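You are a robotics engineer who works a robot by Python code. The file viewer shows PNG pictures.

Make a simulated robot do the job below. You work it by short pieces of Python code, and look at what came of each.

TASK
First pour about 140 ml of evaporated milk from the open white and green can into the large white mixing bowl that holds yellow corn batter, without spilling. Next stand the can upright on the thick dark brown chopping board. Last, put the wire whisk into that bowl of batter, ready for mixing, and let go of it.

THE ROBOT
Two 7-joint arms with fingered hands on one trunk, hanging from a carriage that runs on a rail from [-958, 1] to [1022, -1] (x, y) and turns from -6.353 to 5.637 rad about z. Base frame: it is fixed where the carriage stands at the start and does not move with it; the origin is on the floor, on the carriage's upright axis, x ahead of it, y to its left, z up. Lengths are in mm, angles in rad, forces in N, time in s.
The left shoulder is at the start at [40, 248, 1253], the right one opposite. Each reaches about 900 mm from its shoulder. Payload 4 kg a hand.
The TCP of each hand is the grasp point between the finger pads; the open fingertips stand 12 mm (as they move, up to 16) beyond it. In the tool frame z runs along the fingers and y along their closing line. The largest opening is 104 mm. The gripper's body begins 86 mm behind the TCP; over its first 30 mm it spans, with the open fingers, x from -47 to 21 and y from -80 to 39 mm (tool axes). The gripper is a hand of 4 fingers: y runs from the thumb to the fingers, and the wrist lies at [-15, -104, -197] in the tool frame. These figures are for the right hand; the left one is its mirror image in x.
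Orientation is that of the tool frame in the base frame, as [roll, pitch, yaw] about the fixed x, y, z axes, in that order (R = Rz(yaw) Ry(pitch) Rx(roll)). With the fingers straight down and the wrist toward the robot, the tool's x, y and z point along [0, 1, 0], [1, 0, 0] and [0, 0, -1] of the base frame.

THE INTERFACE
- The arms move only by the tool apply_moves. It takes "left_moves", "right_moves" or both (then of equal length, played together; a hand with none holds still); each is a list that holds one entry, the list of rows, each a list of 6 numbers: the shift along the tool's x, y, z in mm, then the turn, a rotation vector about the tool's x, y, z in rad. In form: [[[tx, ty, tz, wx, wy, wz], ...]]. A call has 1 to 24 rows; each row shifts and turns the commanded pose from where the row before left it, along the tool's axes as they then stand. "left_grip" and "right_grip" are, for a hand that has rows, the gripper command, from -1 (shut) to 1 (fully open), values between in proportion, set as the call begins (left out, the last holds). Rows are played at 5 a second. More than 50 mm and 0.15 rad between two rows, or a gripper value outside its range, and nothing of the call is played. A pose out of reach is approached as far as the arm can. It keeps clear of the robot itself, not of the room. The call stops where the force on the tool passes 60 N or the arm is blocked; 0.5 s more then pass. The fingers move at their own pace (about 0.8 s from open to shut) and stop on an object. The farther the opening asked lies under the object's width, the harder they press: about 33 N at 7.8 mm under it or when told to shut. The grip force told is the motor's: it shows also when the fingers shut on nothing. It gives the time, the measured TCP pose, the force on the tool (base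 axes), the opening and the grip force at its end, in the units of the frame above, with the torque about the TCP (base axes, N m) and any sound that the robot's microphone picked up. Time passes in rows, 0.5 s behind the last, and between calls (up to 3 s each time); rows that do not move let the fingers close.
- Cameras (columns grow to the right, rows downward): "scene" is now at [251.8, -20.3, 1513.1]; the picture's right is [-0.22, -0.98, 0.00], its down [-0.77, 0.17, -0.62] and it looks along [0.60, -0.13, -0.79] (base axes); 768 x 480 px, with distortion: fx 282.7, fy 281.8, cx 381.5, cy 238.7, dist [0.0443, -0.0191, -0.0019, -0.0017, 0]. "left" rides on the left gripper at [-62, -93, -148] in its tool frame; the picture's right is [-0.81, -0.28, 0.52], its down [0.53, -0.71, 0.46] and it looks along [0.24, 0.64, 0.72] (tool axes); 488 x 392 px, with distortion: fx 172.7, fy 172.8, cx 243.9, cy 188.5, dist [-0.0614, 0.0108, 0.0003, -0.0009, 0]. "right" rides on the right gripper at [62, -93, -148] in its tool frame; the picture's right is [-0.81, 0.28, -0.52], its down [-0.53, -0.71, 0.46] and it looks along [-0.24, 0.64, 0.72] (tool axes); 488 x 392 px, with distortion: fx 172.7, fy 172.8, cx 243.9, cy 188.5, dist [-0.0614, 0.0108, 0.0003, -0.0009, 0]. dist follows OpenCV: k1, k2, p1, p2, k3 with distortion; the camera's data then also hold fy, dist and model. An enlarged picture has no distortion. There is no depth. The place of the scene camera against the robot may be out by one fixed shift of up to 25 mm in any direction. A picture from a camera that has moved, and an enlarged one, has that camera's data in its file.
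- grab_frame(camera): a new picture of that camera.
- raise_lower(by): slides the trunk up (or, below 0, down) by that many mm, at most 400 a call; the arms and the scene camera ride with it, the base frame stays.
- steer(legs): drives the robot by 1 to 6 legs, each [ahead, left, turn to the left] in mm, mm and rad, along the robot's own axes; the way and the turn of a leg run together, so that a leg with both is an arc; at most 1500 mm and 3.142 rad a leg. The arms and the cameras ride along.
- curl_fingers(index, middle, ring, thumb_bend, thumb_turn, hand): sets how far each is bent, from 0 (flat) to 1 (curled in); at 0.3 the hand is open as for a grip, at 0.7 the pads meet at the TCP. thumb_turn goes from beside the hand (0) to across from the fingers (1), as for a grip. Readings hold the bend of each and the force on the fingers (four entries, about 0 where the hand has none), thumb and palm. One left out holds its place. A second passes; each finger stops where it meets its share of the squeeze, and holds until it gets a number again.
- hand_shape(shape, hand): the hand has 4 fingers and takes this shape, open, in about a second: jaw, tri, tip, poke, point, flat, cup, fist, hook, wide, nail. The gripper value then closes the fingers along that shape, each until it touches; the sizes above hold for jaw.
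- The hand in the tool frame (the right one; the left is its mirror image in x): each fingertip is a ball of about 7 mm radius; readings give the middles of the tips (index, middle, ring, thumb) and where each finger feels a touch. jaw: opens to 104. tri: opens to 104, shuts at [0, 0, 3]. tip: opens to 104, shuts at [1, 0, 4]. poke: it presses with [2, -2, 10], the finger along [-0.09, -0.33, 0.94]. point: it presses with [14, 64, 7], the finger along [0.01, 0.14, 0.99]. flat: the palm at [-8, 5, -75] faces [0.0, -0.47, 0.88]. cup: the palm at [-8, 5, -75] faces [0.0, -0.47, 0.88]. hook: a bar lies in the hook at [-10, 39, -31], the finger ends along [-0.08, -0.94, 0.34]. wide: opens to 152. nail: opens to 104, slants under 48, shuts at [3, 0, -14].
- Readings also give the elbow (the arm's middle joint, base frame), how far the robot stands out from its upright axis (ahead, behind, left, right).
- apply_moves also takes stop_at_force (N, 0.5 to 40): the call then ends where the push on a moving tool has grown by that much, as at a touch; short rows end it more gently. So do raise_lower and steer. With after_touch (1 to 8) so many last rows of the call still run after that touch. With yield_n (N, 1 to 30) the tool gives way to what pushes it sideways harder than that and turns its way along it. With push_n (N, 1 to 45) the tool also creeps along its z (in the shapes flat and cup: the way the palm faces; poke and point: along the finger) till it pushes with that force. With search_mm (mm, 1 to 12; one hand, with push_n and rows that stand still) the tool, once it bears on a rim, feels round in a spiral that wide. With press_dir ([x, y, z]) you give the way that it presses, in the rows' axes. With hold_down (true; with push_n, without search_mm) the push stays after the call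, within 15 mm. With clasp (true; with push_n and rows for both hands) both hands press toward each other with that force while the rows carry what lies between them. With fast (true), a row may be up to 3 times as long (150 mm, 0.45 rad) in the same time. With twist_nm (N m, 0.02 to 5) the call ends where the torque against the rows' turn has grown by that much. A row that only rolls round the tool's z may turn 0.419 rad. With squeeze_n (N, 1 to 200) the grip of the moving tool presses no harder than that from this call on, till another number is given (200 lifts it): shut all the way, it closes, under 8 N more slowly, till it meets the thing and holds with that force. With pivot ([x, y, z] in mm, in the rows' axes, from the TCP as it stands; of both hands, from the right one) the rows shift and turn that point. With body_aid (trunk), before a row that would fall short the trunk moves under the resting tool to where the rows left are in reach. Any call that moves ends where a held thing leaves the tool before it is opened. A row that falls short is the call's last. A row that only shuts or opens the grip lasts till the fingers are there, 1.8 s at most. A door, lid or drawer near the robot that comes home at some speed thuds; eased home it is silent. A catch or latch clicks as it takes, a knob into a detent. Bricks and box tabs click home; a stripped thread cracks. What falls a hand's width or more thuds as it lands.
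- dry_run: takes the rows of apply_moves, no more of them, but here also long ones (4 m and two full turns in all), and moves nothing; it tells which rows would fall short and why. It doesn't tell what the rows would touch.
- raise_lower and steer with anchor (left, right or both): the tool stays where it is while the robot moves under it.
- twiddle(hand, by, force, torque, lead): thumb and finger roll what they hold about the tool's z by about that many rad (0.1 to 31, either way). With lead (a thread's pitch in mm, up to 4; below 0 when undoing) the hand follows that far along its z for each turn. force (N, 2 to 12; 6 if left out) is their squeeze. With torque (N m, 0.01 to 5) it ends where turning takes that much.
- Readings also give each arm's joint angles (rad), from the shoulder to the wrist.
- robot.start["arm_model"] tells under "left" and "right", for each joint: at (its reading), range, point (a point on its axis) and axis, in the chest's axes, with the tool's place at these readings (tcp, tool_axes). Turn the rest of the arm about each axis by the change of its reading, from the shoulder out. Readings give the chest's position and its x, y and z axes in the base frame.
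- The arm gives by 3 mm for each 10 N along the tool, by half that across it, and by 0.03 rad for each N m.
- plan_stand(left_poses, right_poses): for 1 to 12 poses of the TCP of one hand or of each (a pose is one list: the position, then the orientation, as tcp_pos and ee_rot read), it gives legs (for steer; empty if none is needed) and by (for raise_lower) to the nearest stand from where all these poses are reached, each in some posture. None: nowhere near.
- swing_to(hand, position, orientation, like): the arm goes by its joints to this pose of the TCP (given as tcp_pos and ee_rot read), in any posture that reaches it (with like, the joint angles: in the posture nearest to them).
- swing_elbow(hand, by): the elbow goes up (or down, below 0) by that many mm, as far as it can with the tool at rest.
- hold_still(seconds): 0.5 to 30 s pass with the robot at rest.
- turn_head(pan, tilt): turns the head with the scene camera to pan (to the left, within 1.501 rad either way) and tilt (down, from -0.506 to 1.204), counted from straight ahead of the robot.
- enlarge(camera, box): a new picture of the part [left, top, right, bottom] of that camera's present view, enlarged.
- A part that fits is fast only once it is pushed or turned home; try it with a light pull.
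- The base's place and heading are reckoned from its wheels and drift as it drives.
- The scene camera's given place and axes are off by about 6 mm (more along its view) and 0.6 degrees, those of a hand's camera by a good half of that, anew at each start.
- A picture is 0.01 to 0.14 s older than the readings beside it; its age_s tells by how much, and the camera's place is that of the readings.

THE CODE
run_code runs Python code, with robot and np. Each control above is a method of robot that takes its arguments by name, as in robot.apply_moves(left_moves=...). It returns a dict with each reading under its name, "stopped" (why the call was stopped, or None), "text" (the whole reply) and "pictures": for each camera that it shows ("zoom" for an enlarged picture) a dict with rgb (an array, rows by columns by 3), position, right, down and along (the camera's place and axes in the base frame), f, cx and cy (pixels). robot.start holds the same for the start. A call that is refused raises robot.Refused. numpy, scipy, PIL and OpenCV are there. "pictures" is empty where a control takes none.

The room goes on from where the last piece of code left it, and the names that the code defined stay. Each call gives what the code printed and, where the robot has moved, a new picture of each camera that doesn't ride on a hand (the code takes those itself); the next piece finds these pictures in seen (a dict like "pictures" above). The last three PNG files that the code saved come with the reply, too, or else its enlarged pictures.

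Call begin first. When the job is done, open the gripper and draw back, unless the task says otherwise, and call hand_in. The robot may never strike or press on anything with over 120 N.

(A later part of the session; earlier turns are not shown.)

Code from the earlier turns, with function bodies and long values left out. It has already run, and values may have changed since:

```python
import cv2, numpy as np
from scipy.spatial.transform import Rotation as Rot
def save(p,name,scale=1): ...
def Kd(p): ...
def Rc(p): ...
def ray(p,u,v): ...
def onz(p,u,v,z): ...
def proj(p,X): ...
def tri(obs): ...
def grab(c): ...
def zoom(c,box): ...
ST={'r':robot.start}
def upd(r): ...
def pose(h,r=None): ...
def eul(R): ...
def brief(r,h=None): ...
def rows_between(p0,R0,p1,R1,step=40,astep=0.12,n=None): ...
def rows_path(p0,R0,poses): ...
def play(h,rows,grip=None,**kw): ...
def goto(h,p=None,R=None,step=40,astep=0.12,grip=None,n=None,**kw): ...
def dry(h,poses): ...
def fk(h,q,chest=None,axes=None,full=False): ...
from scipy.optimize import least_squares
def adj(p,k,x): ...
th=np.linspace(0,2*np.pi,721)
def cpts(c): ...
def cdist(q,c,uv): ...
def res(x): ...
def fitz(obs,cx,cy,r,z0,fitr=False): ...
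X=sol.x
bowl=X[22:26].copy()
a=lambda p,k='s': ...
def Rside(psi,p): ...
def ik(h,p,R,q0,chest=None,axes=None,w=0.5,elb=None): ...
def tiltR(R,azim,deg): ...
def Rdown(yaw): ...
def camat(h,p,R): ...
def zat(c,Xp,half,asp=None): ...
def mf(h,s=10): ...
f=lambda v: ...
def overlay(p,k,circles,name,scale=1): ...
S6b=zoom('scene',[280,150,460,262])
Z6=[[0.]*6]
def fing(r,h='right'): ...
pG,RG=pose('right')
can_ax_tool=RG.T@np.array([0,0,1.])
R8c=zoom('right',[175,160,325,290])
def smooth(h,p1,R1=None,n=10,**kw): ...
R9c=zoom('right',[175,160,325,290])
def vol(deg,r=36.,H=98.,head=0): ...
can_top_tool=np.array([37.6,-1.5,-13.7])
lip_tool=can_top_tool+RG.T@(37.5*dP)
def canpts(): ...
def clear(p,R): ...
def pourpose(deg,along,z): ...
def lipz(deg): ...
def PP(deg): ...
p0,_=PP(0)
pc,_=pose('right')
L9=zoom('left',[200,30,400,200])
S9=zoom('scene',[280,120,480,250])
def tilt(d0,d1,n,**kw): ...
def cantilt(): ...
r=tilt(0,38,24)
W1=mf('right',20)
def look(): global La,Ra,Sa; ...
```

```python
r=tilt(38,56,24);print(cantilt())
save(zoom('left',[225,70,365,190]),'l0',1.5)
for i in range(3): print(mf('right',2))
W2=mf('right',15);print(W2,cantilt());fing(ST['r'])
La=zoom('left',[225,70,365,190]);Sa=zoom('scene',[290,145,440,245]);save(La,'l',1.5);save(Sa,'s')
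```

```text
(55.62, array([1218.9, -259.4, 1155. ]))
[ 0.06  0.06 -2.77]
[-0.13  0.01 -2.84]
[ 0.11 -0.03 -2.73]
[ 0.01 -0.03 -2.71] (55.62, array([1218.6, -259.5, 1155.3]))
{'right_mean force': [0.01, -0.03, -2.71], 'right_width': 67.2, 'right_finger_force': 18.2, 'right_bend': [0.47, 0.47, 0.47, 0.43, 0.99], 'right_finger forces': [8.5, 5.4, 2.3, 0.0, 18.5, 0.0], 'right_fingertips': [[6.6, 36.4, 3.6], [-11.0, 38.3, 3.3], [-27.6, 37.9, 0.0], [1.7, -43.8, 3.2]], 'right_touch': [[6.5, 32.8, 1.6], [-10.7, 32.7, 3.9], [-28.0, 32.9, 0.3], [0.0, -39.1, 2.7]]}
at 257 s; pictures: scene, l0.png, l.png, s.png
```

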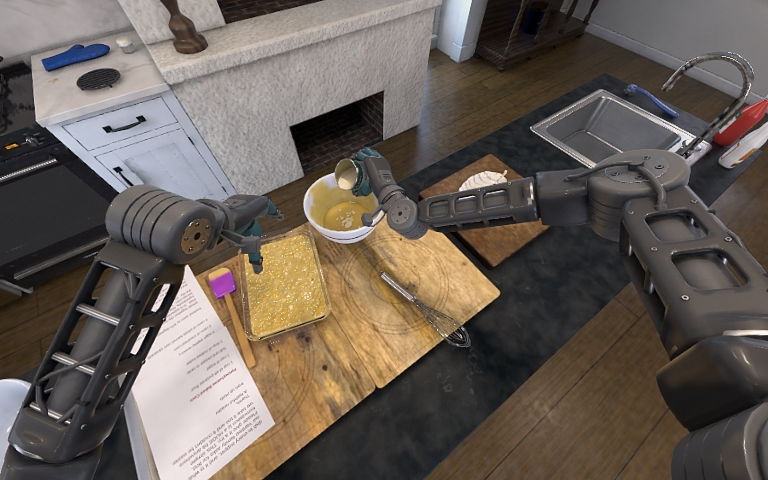

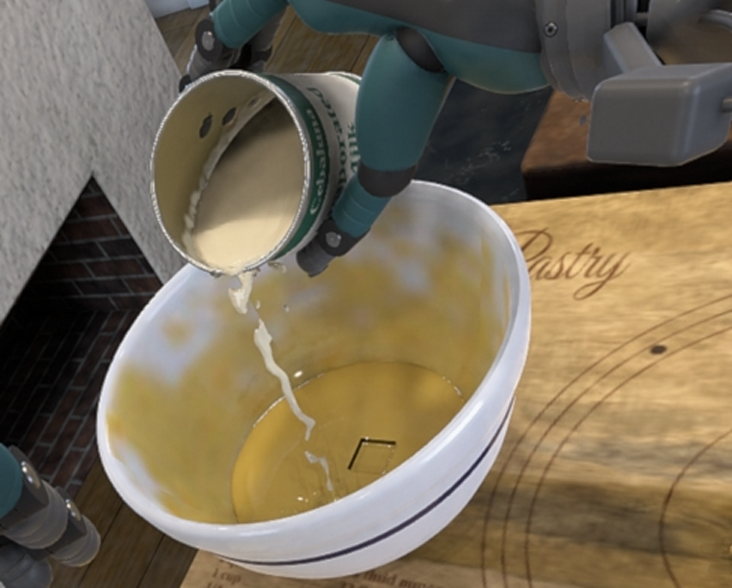

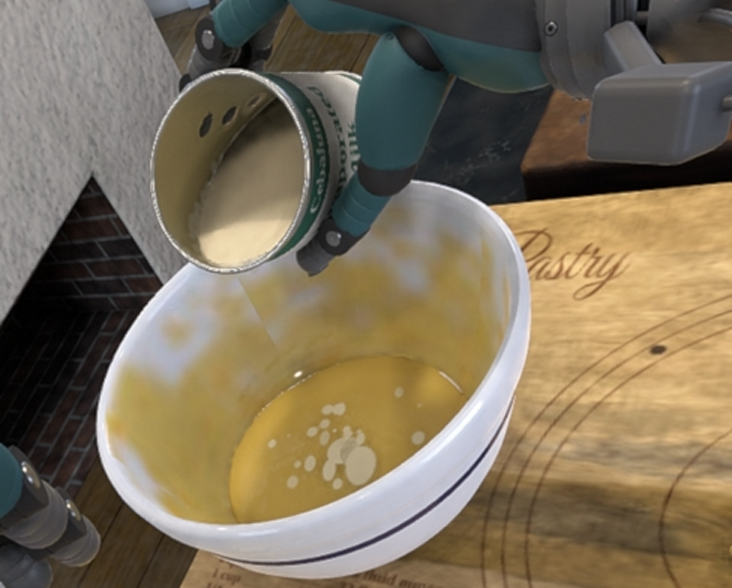

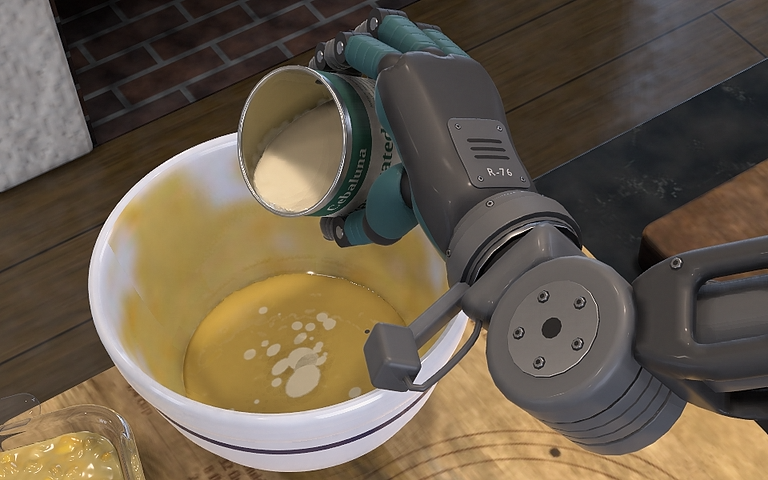

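```python
def lipz(deg): return float(np.interp(deg,[0,15,30,42,55,66,72,80],[1230,1205,1183,1166,1156,1148,1144,1140]))
print([(d,[float(c) for c in clear(*PP(d))]) for d in (64,70,74,78)])
r=tilt(56,64,14);print(cantilt())
save(zoom('left',[225,70,365,190]),'l0',1.5)
for i in range(2): print(mf('right',2))
W3=mf('right',20);print(W3,cantilt());brief(ST['r'],'right')
La=zoom('left',[225,70,365,190]);Sa=zoom('scene',[290,145,440,245]);save(La,'l',1.5);save(Sa,'s')
```

```text
[(64, [18.0, 53.0]), (70, [19.0, 53.0]), (74, [20.0, 53.0]), (78, [23.0, 53.0])]
(64.29, array([1219.2, -259.5, 1150.1]))
[ 0.13  0.   -2.17]
[-0.13 -0.14 -2.09]
[-0.02  0.07 -2.05] (64.29, array([1219.2, -259.3, 1150.2]))
t 284.6 stopped None base [514.4, -1.9, -0.004] chest [518.2, -0.4, 1456.0]
  right [1225.8, -310.9, 1166.1] [2.288, -0.278, 1.41] F [1.2, -1.2, -1.9] T [0.05, 0.0, 0.0] w 67.2 ff 18.0 
     q [1.333, 0.913, -1.925, 1.604, 2.644, 0.97, -0.689] elb [768.5, -493.7, 1391.6]
at 285 s; pictures: scene, l0.png, l.png, s.png
```

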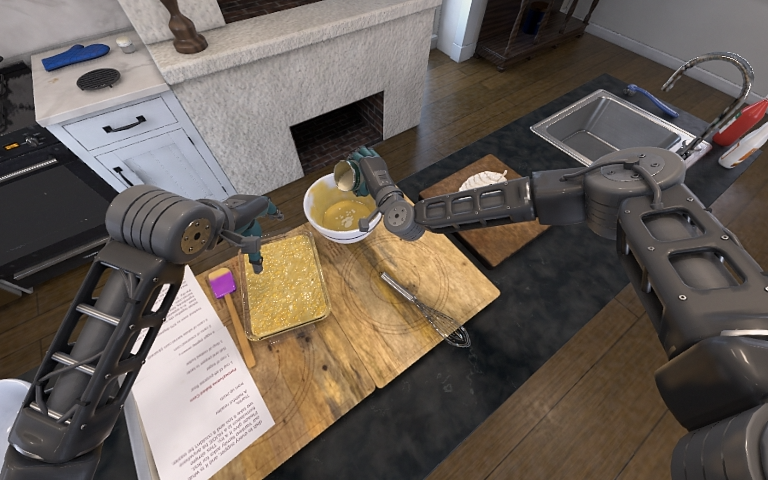

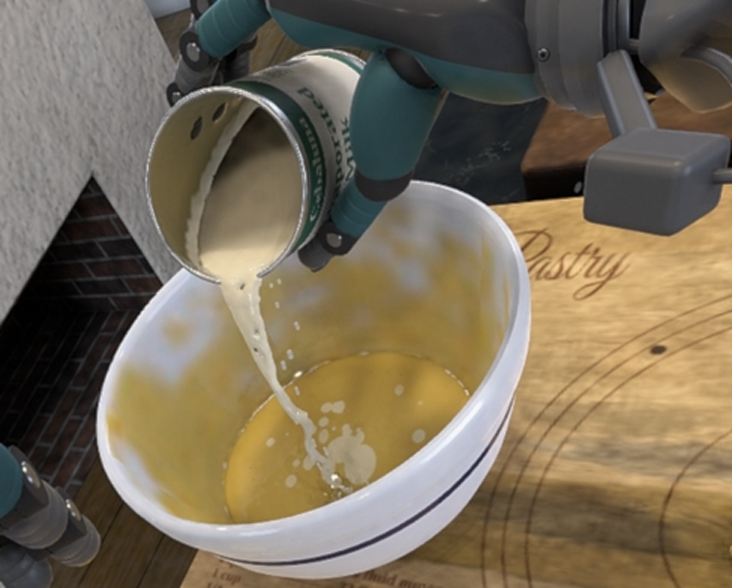

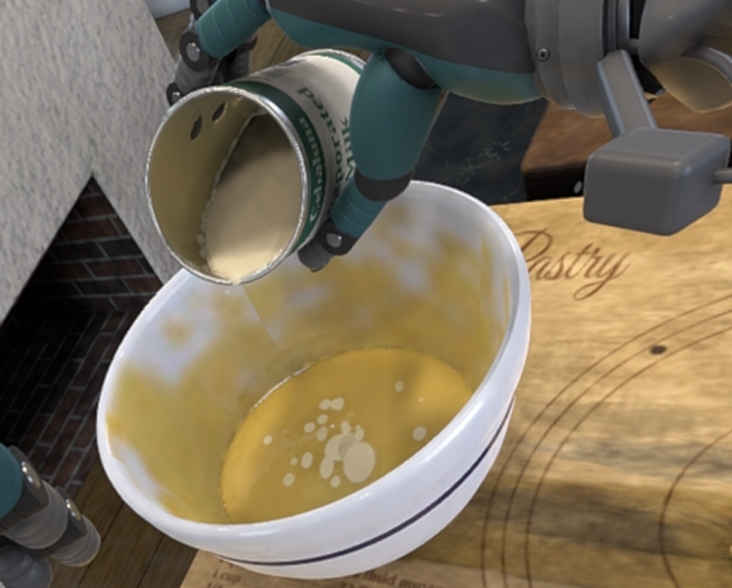

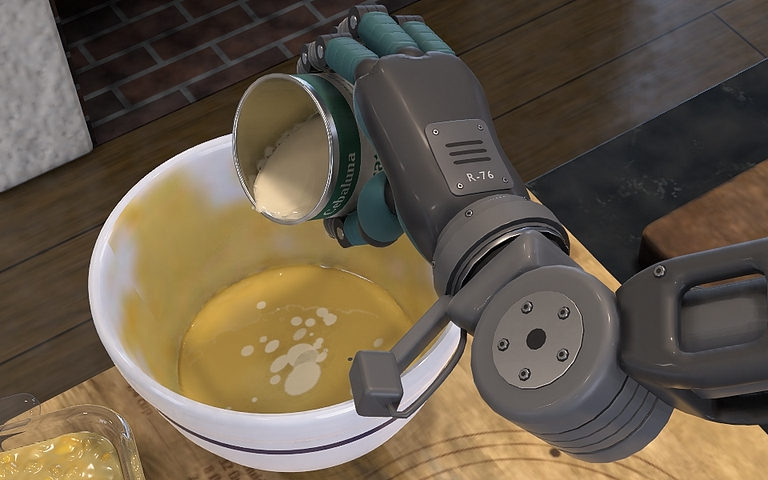

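```python
r=tilt(64.3,70,12);print(cantilt())
for i in range(2): print(mf('right',2))
W4=[mf('right',20) for i in range(2)];print(W4,cantilt());brief(ST['r'],'right')
La=zoom('left',[225,70,365,190]);Sa=zoom('scene',[290,145,440,245]);save(La,'l',1.5);save(Sa,'s')
```

```text
(69.98, array([1218.2, -258.7, 1145. ]))
[ 0.05  0.06 -1.62]
[ 0.17 -0.04 -1.75]
[array([ 0.04, -0.04, -1.66]), array([ 0.  ,  0.01, -1.68])] (69.92, array([1218. , -258.5, 1144.6]))
t 331.6 stopped None base [514.4, -1.9, -0.004] chest [517.8, 0.3, 1450.9]
  right [1224.2, -308.3, 1165.5] [2.271, -0.181, 1.407] F [0.1, -0.4, -2.0] T [0.01, -0.02, 0.05] w 67.2 ff 17.9 
     q [1.381, 0.895, -1.981, 1.616, 2.663, 1.016, -0.771] elb [775.2, -486.2, 1398.7]
at 332 s; pictures: scene, l.png, s.png
```

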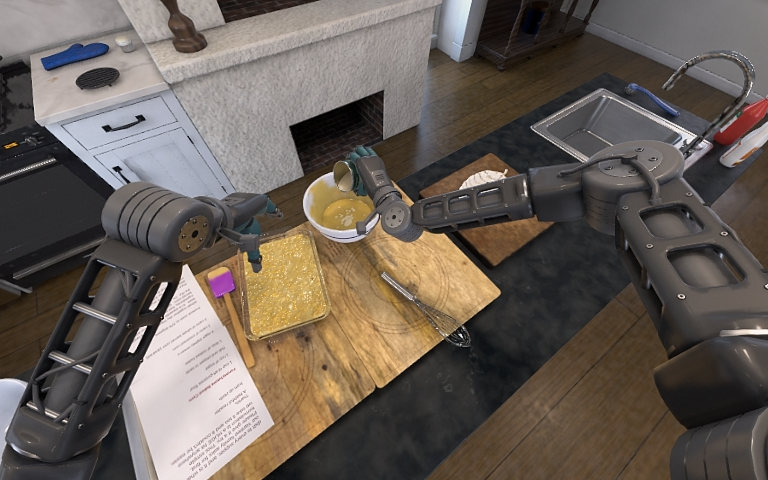

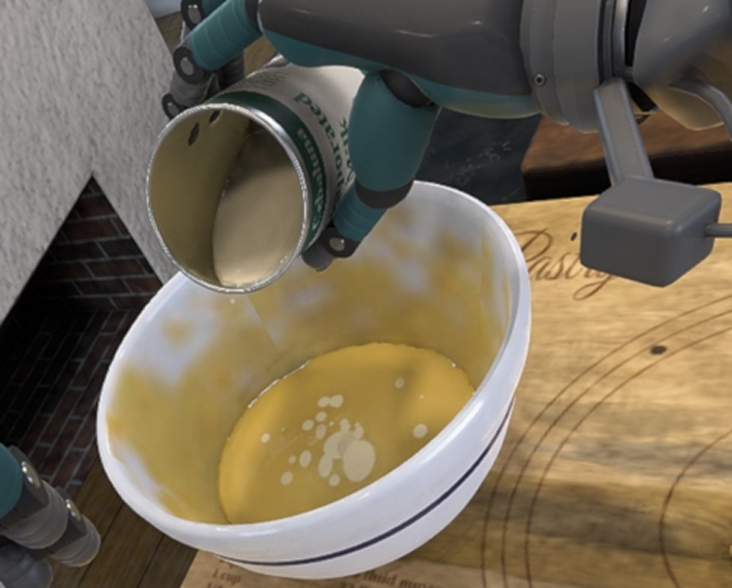

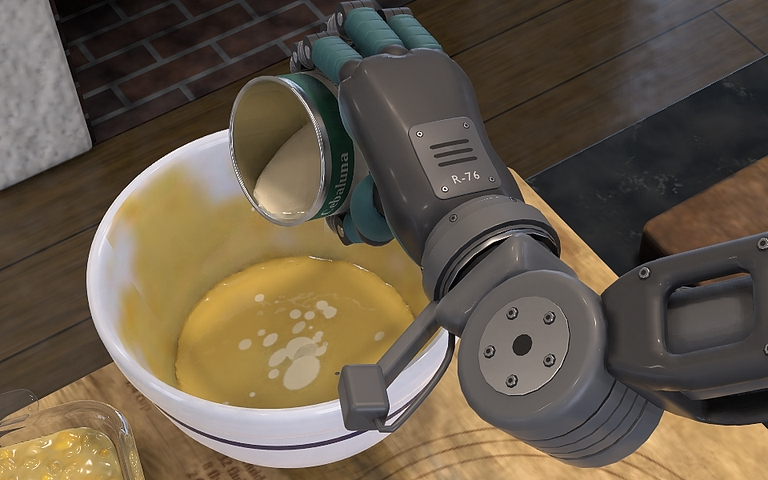

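```python
r=tilt(70,72.4,6);print(cantilt())
for i in range(2): print(mf('right',2))
W5=[mf('right',20) for i in range(2)];print(W5,cantilt());brief(ST['r'],'right')
La=zoom('left',[225,70,365,190]);save(La,'l',1.5)
```

```text
(72.32, array([1219.1, -260.8, 1144. ]))
[ 0.1  -0.12 -1.45]
[-0.13 -0.16 -1.47]
[array([ 0.  ,  0.  , -1.49]), array([ 0.  ,  0.04, -1.5 ])] (72.32, array([1219.1, -260.6, 1144. ]))
t 377.3 stopped None base [514.4, -1.9, -0.004] chest [517.8, 0.2, 1450.9]
  right [1225.1, -309.5, 1167.0] [2.258, -0.141, 1.408] F [0.6, 0.4, -1.0] T [0.06, -0.01, -0.01] w 67.2 ff 18.6 
     q [1.382, 0.888, -1.986, 1.613, 2.655, 1.028, -0.801] elb [773.4, -482.7, 1395.9]
at 377 s; pictures: scene, l.png
```

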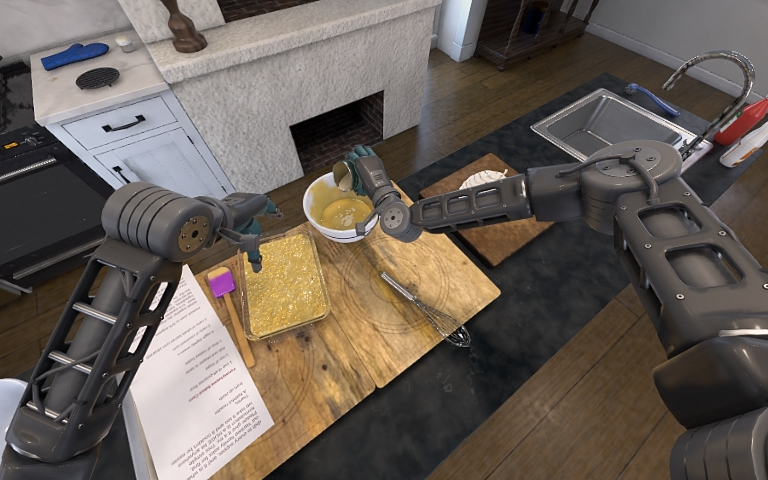

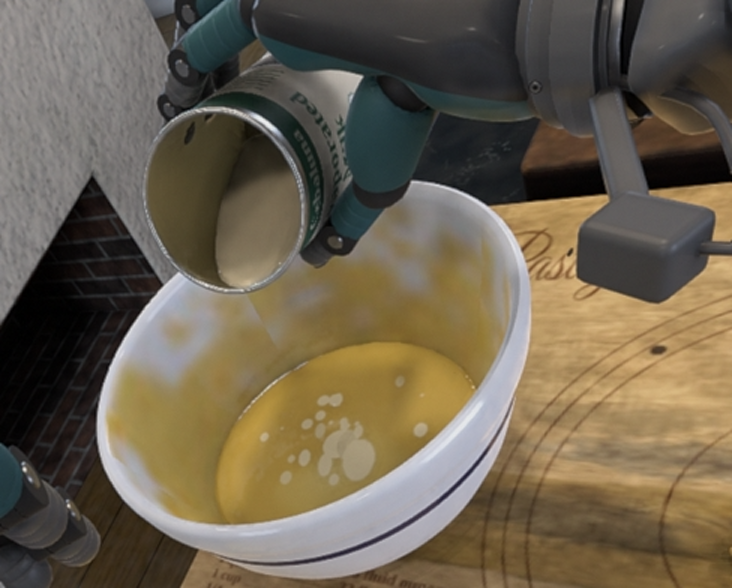

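```python
r=tilt(72.3,55,10);print(cantilt());mf('right',2)
r=tilt(55,0,24);print(cantilt());mf('right',2)
W6=[mf('right',20) for i in range(2)];print(W6);brief(ST['r'],'right');fing(ST['r'])
p,R=pose('right');ct=p+R@can_top_tool;print(ct)
S10=zat('scene',ct-[0,0,40],32);save(S10,'s')
L10=zoom('left',[200,30,400,200]);save(L10,'l',1.5)
Ra=zoom('right',[175,160,325,290]);save(np.hstack([R8c['rgb'],Ra['rgb']]),'r')
```

```text
(55.41, array([1219.3, -257.9, 1155.6]))
(0.24, array([1220.6, -259.1, 1229.2]))
[array([-0.05, -0.04, -1.46]), array([ 0.03, -0.01, -1.46])]
t 428.8 stopped None base [514.4, -1.9, -0.004] chest [517.8, 0.2, 1451.1]
  right [1226.1, -295.7, 1189.0] [-3.141, -1.305, 0.694] F [-0.2, 0.2, -1.4] T [0.0, -0.02, 0.0] w 66.4 ff 18.6 
     q [1.185, 1.016, -1.669, 1.613, 2.684, 0.623, 0.253] elb [736.9, -507.2, 1373.6]
{'right_mean force': [0.03, -0.01, -1.46], 'right_width': 66.4, 'right_finger_force': 18.6, 'right_bend': [0.47, 0.47, 0.47, 0.43, 0.99], 'right_finger forces': [8.7, 6.0, 2.5, 0.1, 17.6, 0.0], 'right_fingertips': [[6.6, 36.4, 3.6], [-11.0, 38.3, 3.3], [-28.1, 38.8, -0.3], [1.7, -43.8, 3.2]], 'right_touch': [[6.3, 32.9, 2.2], [-10.3, 32.9, 3.0], [-27.9, 32.6, 0.0], [0.0, -38.5, 1.8]]}
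[1222.576 -296.691 1228.879]
at 429 s; pictures: scene, s.png, l.png, r.png
```

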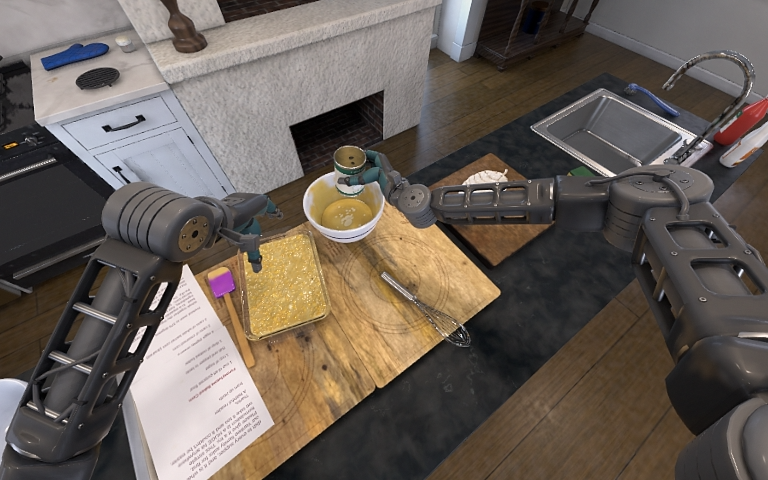

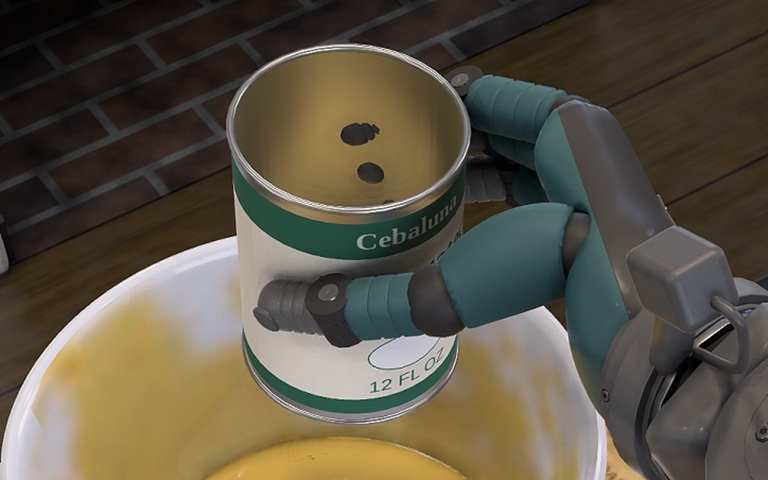

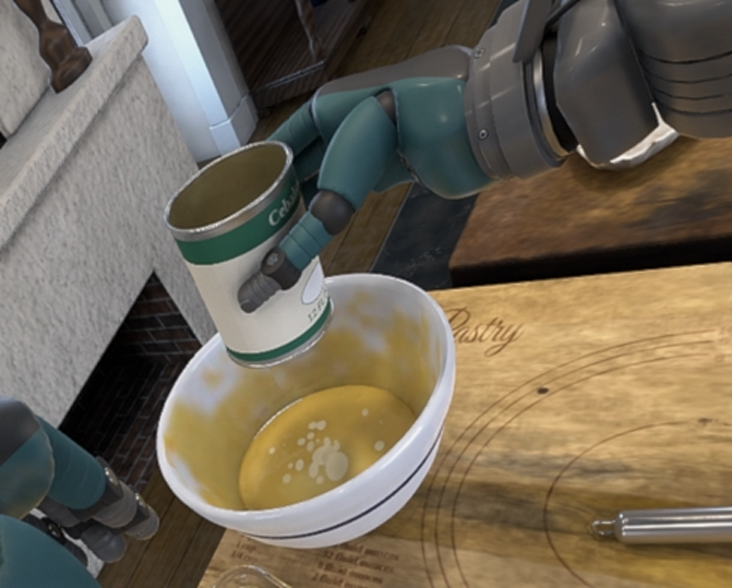

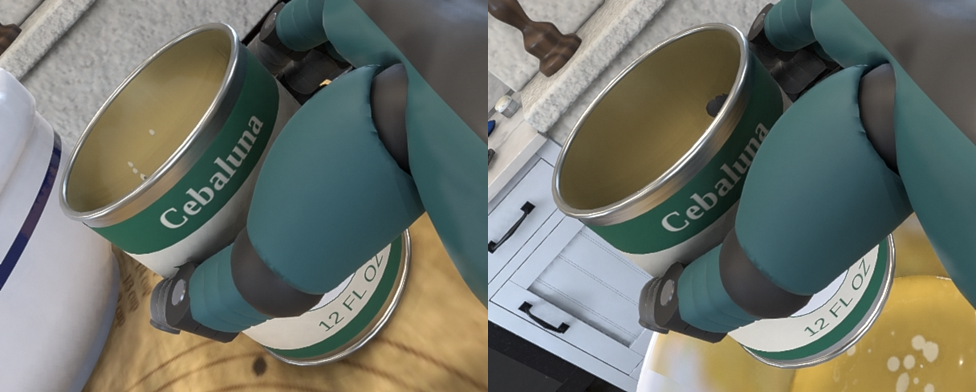

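```python
def circ3(c,ax,r):
    e1=np.cross(ax,[0,1,0.01]);e1/=np.linalg.norm(e1);e2=np.cross(ax,e1)
    return c+r*(np.outer(np.cos(th),e1)+np.outer(np.sin(th),e2))
def cd3(q,P3,uv):
    P=proj(q,P3);out=[]
    for u in uv:
        i=np.linalg.norm(P[:-1]-u,axis=1).argmin();t=P[(i+1)%720]-P[i-1 if i>0 else 719];t/=np.linalg.norm(t)
        e=np.array(u)-P[i];out.append(t[0]*e[1]-t[1]*e[0])
    return np.array(out)
def fitcan(obs,c0):
    def f(v):
        ax=np.array([v[3],v[4],1]);ax/=np.linalg.norm(ax);e=[]
        for q,top,bot in obs:
            e+=list(cd3(q,circ3(v[:3],ax,38.3),top))+list(cd3(q,circ3(v[:3]-ax*98.5,ax,38.3),bot))
        return np.array(e)
    s=least_squares(f,np.r_[c0,0,0],x_scale=[1,1,1,.01,.01]);return s.x,s.fun.round(1)
v1=fitcan([(a(R8c,'r'),[(59,200),(88,225),(215,22),(247,65),(130,75),(200,172)],[(320,366),(380,335),(410,265),(275,353)])],[1098,-417,1073]);print(v1)
v2=fitcan([(a(Ra,'r'),[(63,195),(97,225),(234,23),(268,65),(140,72),(215,175)],[(315,367),(372,338),(406,270),(262,354)])],ct);print(v2)
v3=fitcan([(a(S10),[(226,118),(345,44),(471,128),(365,216),(260,67),(440,72),(270,190),(440,190)],[(242,345),(280,398),(365,425),(440,390)])],ct);print(v3)
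```

```text
(array([1090.135, -418.742, 1074.462,   -0.072,   -0.011]), array([ 2.6, -5. ,  1. , -4.9, -1.2,  6.2,  1.5,  2. , -1.3, -1.8]))
(array([1212.909, -300.198, 1228.758,   -0.112,   -0.069]), array([ 3.2, -2.9,  2.4, -2.6, -3.8,  3.6, -0.2, -0.3,  0.6,  0. ]))
(array([1215.152, -297.309, 1232.185,   -0.064,   -0.055]), array([ 1.4, -1.4, -1.1,  1.2,  0.5,  0.8, -2. ,  0.4,  0.9, -3. ,  2.4, -0.1]))
at 429 s; pictures: none, as the robot has not moved
```

```python
p,R=pose('right')
axw=np.array([-0.05,-0.056,1]);axw/=np.linalg.norm(axw)
can_ax2=R.T@axw;can_bot_tool=R.T@(np.array([1220.5,-299.0,1229])-99.5*axw-p);print(can_ax2,can_bot_tool)
rv=np.cross(axw,[0,0,1]);Rup=Rot.from_rotvec(rv/np.linalg.norm(rv)*np.arcsin(np.linalg.norm(rv))).as_matrix()@R
Rp=Rot.from_euler('z',-15,degrees=True).as_matrix()@Rup
tgt=np.array([958,-695,946.]);pp=tgt-Rp@can_bot_tool;print(pp)
q,e,P=ik('right',pp,Rp,np.array([0.4,1.4,-1.5,1.4,1.9,0.9,1.2]));print(q,e,P[3],P[5])
dry('right',[(np.r_[pp[:2],1190],Rp),(pp,Rp)])
r=smooth('right',np.r_[pp[:2],1190],Rp,n=40);brief(r,'right')
r=smooth('right',pp+[0,0,45],Rp,n=16);brief(r,'right')
S11=zat('scene',tgt+[0,0,50],60);save(S11,'s');save(grab('right'),'r',2)
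```

```text
[ 0.943  0.011 -0.333] [-56.891  -2.133  16.476]
[ 961.744 -694.913 1005.149]
[ 0.436  1.328 -1.556  1.059  1.636  0.825  1.571] 0.0019362269349936694 [ 601.444 -556.042 1353.569] [ 744.356 -679.707 1055.61 ]
every row is in reach
right fingertips at the last pose, as now bent (base frame): [[981.0, -726.0, 1011.0], [977.0, -730.0, 995.0], [968.0, -734.0, 980.0], [945.0, -654.0, 1005.0]]
t 437.5 stopped None base [514.4, -1.9, -0.004] chest [517.0, -0.0, 1447.1]
  right [960.9, -693.8, 1190.2] [3.12, -1.233, 0.452] F [0.0, 0.4, -0.8] T [0.01, -0.01, 0.0] w 66.4 ff 18.2 
     q [0.93, 1.841, -1.71, 1.611, 1.597, 0.496, 1.475] elb [505.3, -568.1, 1475.1]
t 441.0 stopped None base [514.4, -1.9, -0.004] chest [517.0, -0.0, 1447.1]
  right [960.4, -696.8, 1051.5] [3.11, -1.225, 0.463] F [-0.1, 1.1, -0.8] T [0.0, 0.02, -0.01] w 66.4 ff 17.7 
     q [0.771, 1.48, -1.873, 1.25, 1.695, 0.794, 1.518] elb [590.7, -572.3, 1399.7]
at 441 s; pictures: scene, s.png, r.png
```

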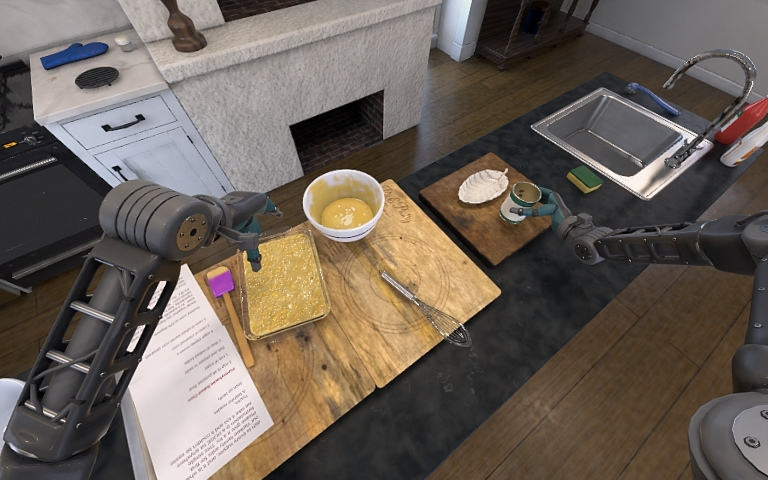

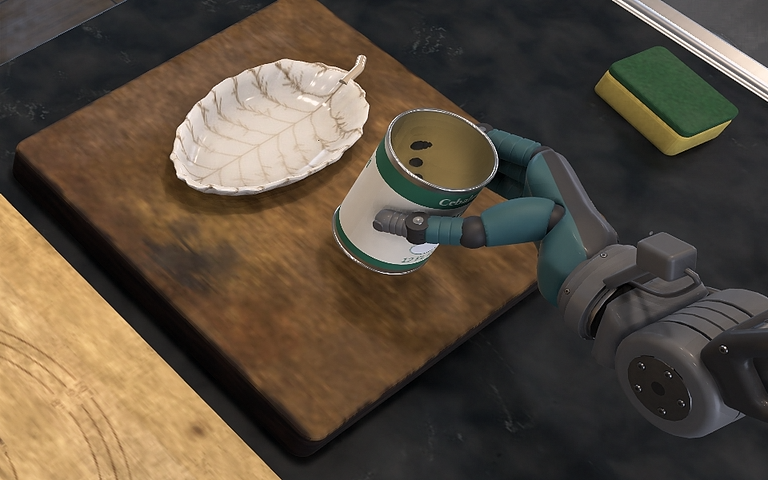

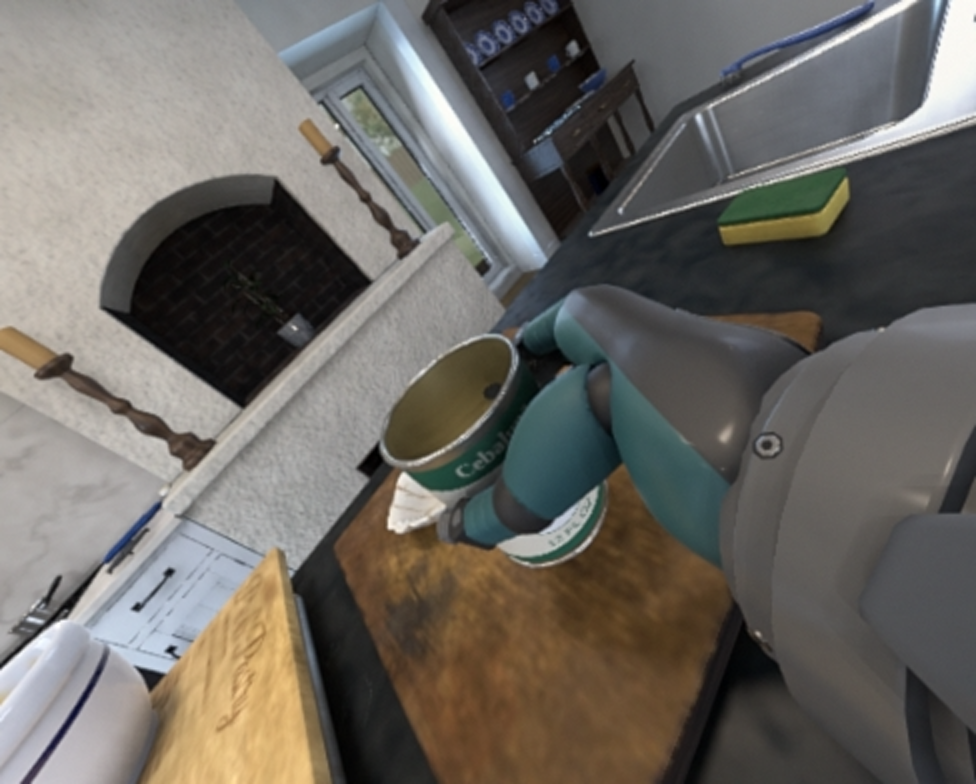

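```python
p,R=pose('right');cb=p+R@can_bot_tool
S12=zat('scene',cb+[0,0,50],30);save(S12,'s')
Rb=zoom('right',[175,160,325,290]);save(np.hstack([Ra['rgb'],Rb['rgb']]),'r')
print(cb,R@can_ax2)
im=S12['rgb'].copy()
for c in (cb,cb+R@can_ax2*99.5):
    for u in proj(a(S12),circ3(c,R@can_ax2,38.3)[::15]): cv2.circle(im,(int(round(u[0])),int(round(u[1]))),1,(255,0,0),-1)
save(im,'s')
```

```text
[ 956.346 -697.022  992.372] [0.005 0.002 1.   ]
at 441 s; pictures: r.png, s.png
```

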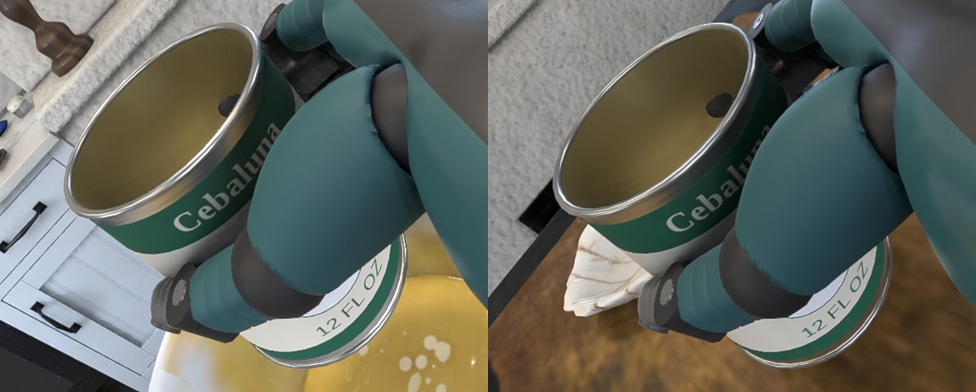

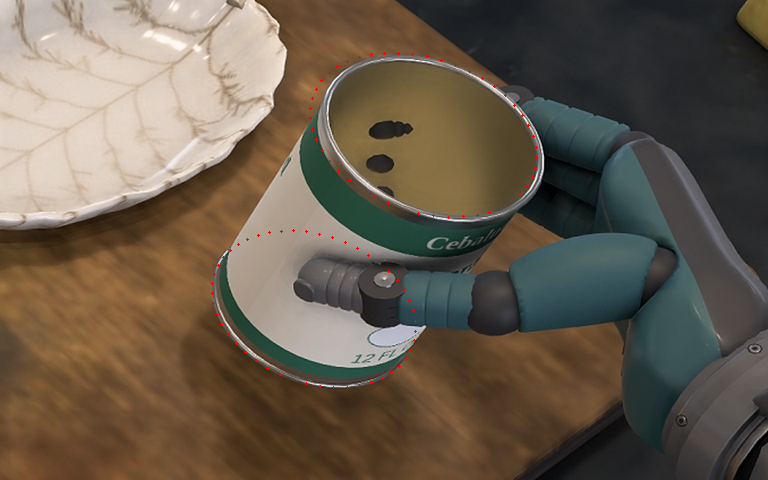

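```python
p,R=pose('right')
r=goto('right',np.r_[p[:2],pp[2]+12],Rp,step=6,stop_at_force=3);brief(r,'right')
r=goto('right',np.r_[p[:2],pp[2]-10],Rp,step=1.0,stop_at_force=2.5);brief(r,'right')
print(mf('right',2));fing(ST['r'])
S12=zat('scene',tgt+[0,0,50],36);save(S12,'s')
```

```text
t 442.9 stopped None base [514.4, -1.9, -0.004] chest [516.9, -0.0, 1447.2]
  right [961.7, -698.6, 1016.2] [3.1, -1.237, 0.475] F [0.4, -0.1, -1.9] T [0.0, -0.02, 0.01] w 66.4 ff 17.6 
     q [0.702, 1.36, -1.888, 1.105, 1.721, 0.871, 1.567] elb [610.5, -560.5, 1365.7]
STOPPED stopped in row 5 (right hand): the force on the tool changed by as much as was asked; the commanded pose now lies on the row's line, as far along as the tool got
t 444.4 stopped stopped in row 5 (right hand): the force on the tool changed by as much as was asked; the commanded pose now lies on the row's line, as far along as the tool got base [514.4, -1.9, -0.004] chest [517.0, -0.0, 1447.1]
  right [961.2, -696.3, 1015.3] [3.1, -1.237, 0.475] F [0.2, 0.5, 0.1] T [0.01, 0.02, -0.04] w 64.9 ff 18.1 
     q [0.698, 1.356, -1.887, 1.103, 1.723, 0.873, 1.567] elb [611.4, -562.4, 1365.8]
[-0.2   0.31 -0.44]
{'right_mean force': [-0.2, 0.31, -0.44], 'right_width': 64.8, 'right_finger_force': 17.9, 'right_bend': [0.47, 0.46, 0.46, 0.44, 0.99], 'right_finger forces': [8.9, 6.1, 2.1, 0.0, 17.8, 0.0], 'right_fingertips': [[6.6, 36.4, 3.6], [-11.6, 38.3, 3.9], [-28.1, 37.7, 1.7], [0.6, -43.6, 2.7]], 'right_touch': [[6.1, 33.0, 1.9], [-12.1, 32.5, 4.3], [-27.9, 32.6, 0.9], [0.0, -38.6, 1.2]]}
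at 446 s; pictures: scene, s.png
```

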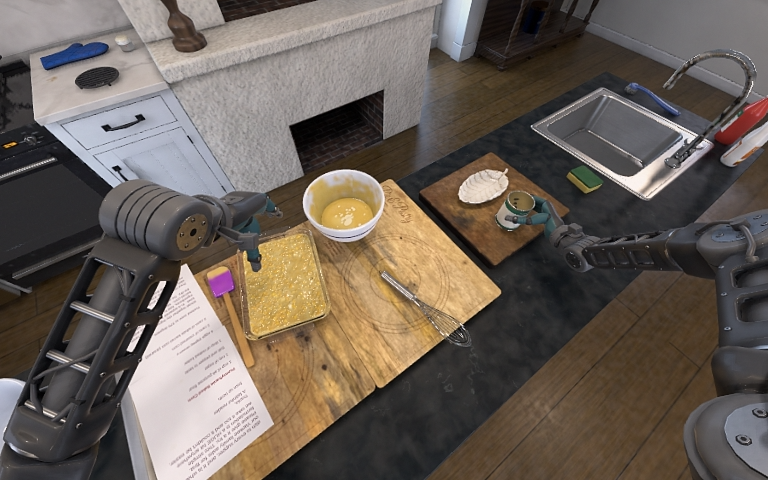

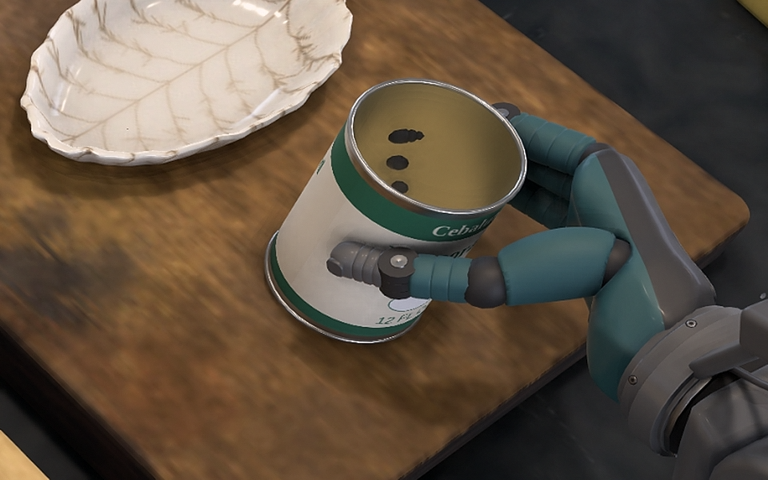

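```python
p,R=pose('right')
r=goto('right',p-[0,0,1.5],R,n=3);print(mf('right',2));brief(ST['r'],'right')
r=play('right',Z6*5,grip=-1,squeeze_n=5);fing(r)
r=play('right',Z6*5,grip=-1,squeeze_n=2);fing(r)
r=play('right',Z6*4,grip=0.5);fing(r)
r=play('right',Z6*4,grip=1.0);fing(r);brief(r,'right')
S12=zat('scene',tgt+[0,0,50],36);save(S12,'s');save(grab('right'),'r',2)
```

```text
[0.66 0.61 1.04]
t 449.1 stopped None base [514.4, -1.9, -0.004] chest [517.1, -0.1, 1447.2]
  right [961.5, -697.5, 1013.3] [3.1, -1.236, 0.471] F [0.7, 0.3, 0.6] T [-0.08, 0.02, -0.03] w 64.8 ff 17.9 
     q [0.696, 1.353, -1.887, 1.1, 1.723, 0.873, 1.567] elb [611.8, -561.1, 1367.1]
{'right_mean force': [0.5, 0.13, 0.46], 'right_width': 65.9, 'right_finger_force': 5.2, 'right_bend': [0.47, 0.46, 0.46, 0.43, 0.99], 'right_finger forces': [2.6, 2.0, 1.0, 0.1, 5.6, 0.0], 'right_fingertips': [[7.6, 36.8, 3.7], [-11.4, 37.5, 4.3], [-27.8, 38.4, 0.2], [0.2, -44.8, 2.7]], 'right_touch': [[5.7, 33.0, 2.1], [-11.2, 32.4, 3.9], [-28.0, 32.9, 0.3], [0.3, -39.0, 1.4]]}
{'right_mean force': [0.08, -0.04, -0.14], 'right_width': 66.6, 'right_finger_force': 1.5, 'right_bend': [0.46, 0.46, 0.46, 0.43, 0.99], 'right_finger forces': [1.3, 1.3, 0.5, 0.1, 2.7, 0.0], 'right_fingertips': [[5.9, 37.2, 3.8], [-11.4, 37.5, 4.3], [-27.8, 38.4, 0.2], [1.2, -46.1, 3.6]], 'right_touch': [[6.2, 33.2, 1.5], [-11.3, 32.4, 4.5], [-27.7, 32.2, -0.4], [-0.1, -40.2, 1.2]]}
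{'right_mean force': [0.11, -0.01, -0.26], 'right_width': 80.6, 'right_finger_force': 0.1, 'right_bend': [0.4, 0.4, 0.4, 0.38, 0.99], 'right_finger forces': [0.0, 0.0, 0.0, 0.0, 0.2, 0.0], 'right_fingertips': [[6.3, 44.6, 4.2], [-11.0, 46.1, 2.9], [-27.5, 45.5, 0.0], [-0.1, -46.4, 3.4]]}
{'right_mean force': [0.06, -0.02, -0.03], 'right_width': 97.2, 'right_finger_force': 0.1, 'right_bend': [0.32, 0.3, 0.3, 0.35, 0.97], 'right_finger forces': [0.0, 0.0, 0.0, 0.1, 0.0, 0.2], 'right_fingertips': [[6.7, 55.5, 4.2], [-11.0, 58.7, 4.0], [-28.0, 59.3, 0.0], [0.5, -58.2, 1.4]]}
t 459.5 stopped None base [514.4, -1.9, -0.004] chest [517.0, -0.1, 1447.2]
  right [961.4, -696.8, 1012.5] [3.103, -1.237, 0.47] F [-0.8, -0.2, 0.6] T [0.01, -0.01, 0.03] w 97.2 ff 0.1 
     q [0.693, 1.349, -1.887, 1.094, 1.724, 0.876, 1.571] elb [613.9, -560.5, 1366.0]
at 460 s; pictures: scene, s.png, r.png
```

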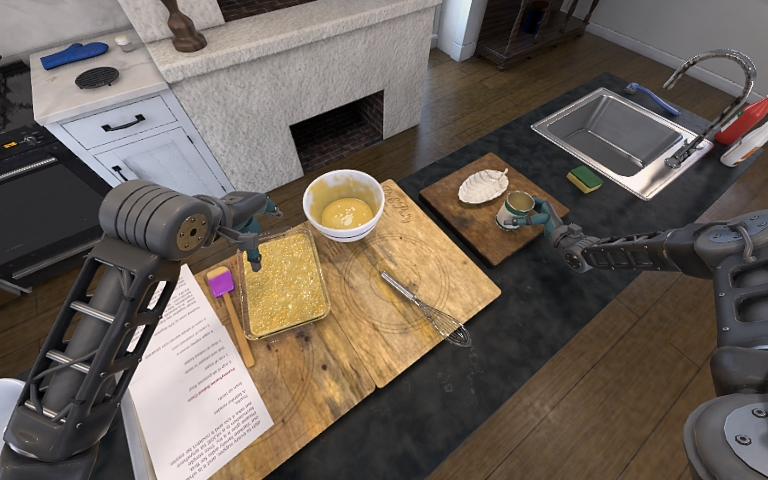

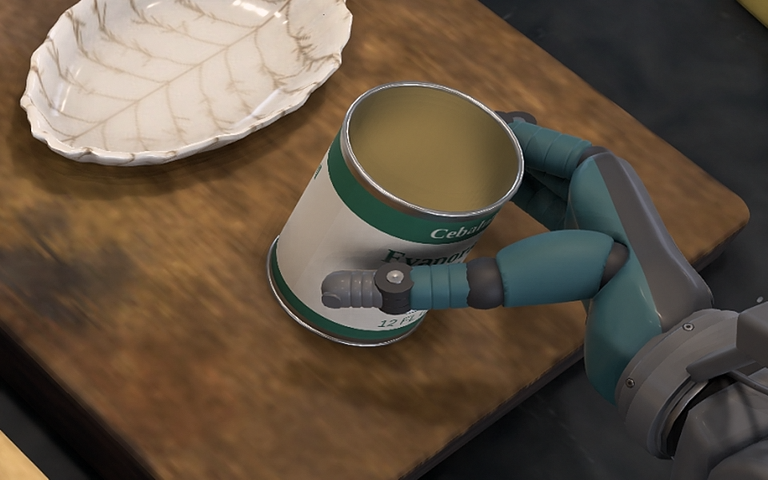

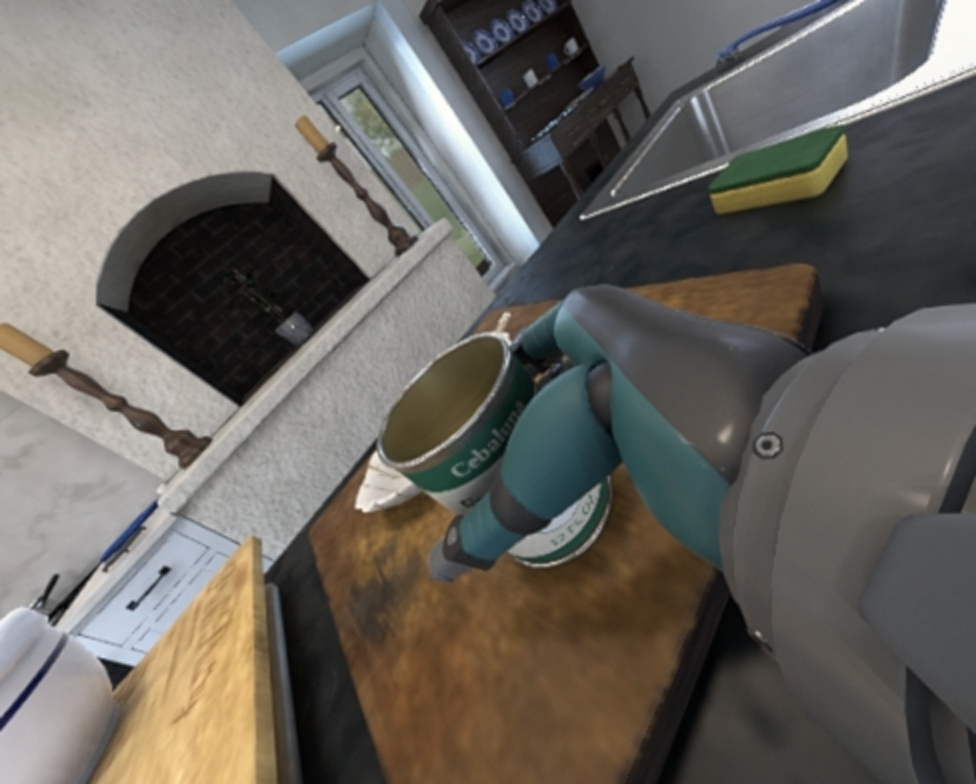

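```python
r=play('right',Z6*3,grip=1.0,squeeze_n=15);fing(r)
p,R=pose('right')
r=goto('right',p-85*R[:,2],R,step=8,stop_at_force=3);brief(r,'right')
p,R=pose('right')
r=goto('right',p+[0,20,170],R,step=25);brief(r,'right')
S13=zat('scene',tgt+[0,0,50],45);save(S13,'s')
Sw=zoom('scene',[340,255,500,355]);save(Sw,'sw')
Lw=zoom('left',[360,130,488,235]);save(Lw,'lw',1.5)
```

```text
{'right_mean force': [0.06, -0.33, -0.15], 'right_width': 97.2, 'right_finger_force': 0.1, 'right_bend': [0.32, 0.3, 0.3, 0.35, 0.97], 'right_finger forces': [0.0, 0.1, 0.0, 0.0, 0.0, 0.0], 'right_fingertips': [[6.7, 55.5, 4.2], [-11.0, 58.7, 4.0], [-28.0, 59.3, 0.0], [0.5, -58.2, 1.4]]}
t 466.5 stopped None base [514.4, -1.9, -0.004] chest [517.0, -0.2, 1447.2]
  right [888.0, -729.2, 1040.0] [3.103, -1.237, 0.47] F [-0.3, 1.1, 0.5] T [-0.03, 0.0, 0.0] w 97.2 ff 0.1 
     q [0.616, 1.492, -1.908, 1.164, 1.658, 0.981, 1.665] elb [577.0, -571.9, 1396.6]
t 468.4 stopped None base [514.4, -1.9, -0.004] chest [516.7, -0.0, 1444.6]
  right [889.4, -709.3, 1212.5] [3.097, -1.235, 0.475] F [0.3, 0.9, 1.3] T [0.02, 0.01, -0.02] w 97.2 ff 0.0 
     q [0.716, 2.004, -1.656, 1.691, 1.511, 0.66, 1.627] elb [482.7, -557.0, 1523.4]
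at 469 s; pictures: scene, s.png, sw.png, lw.png
```

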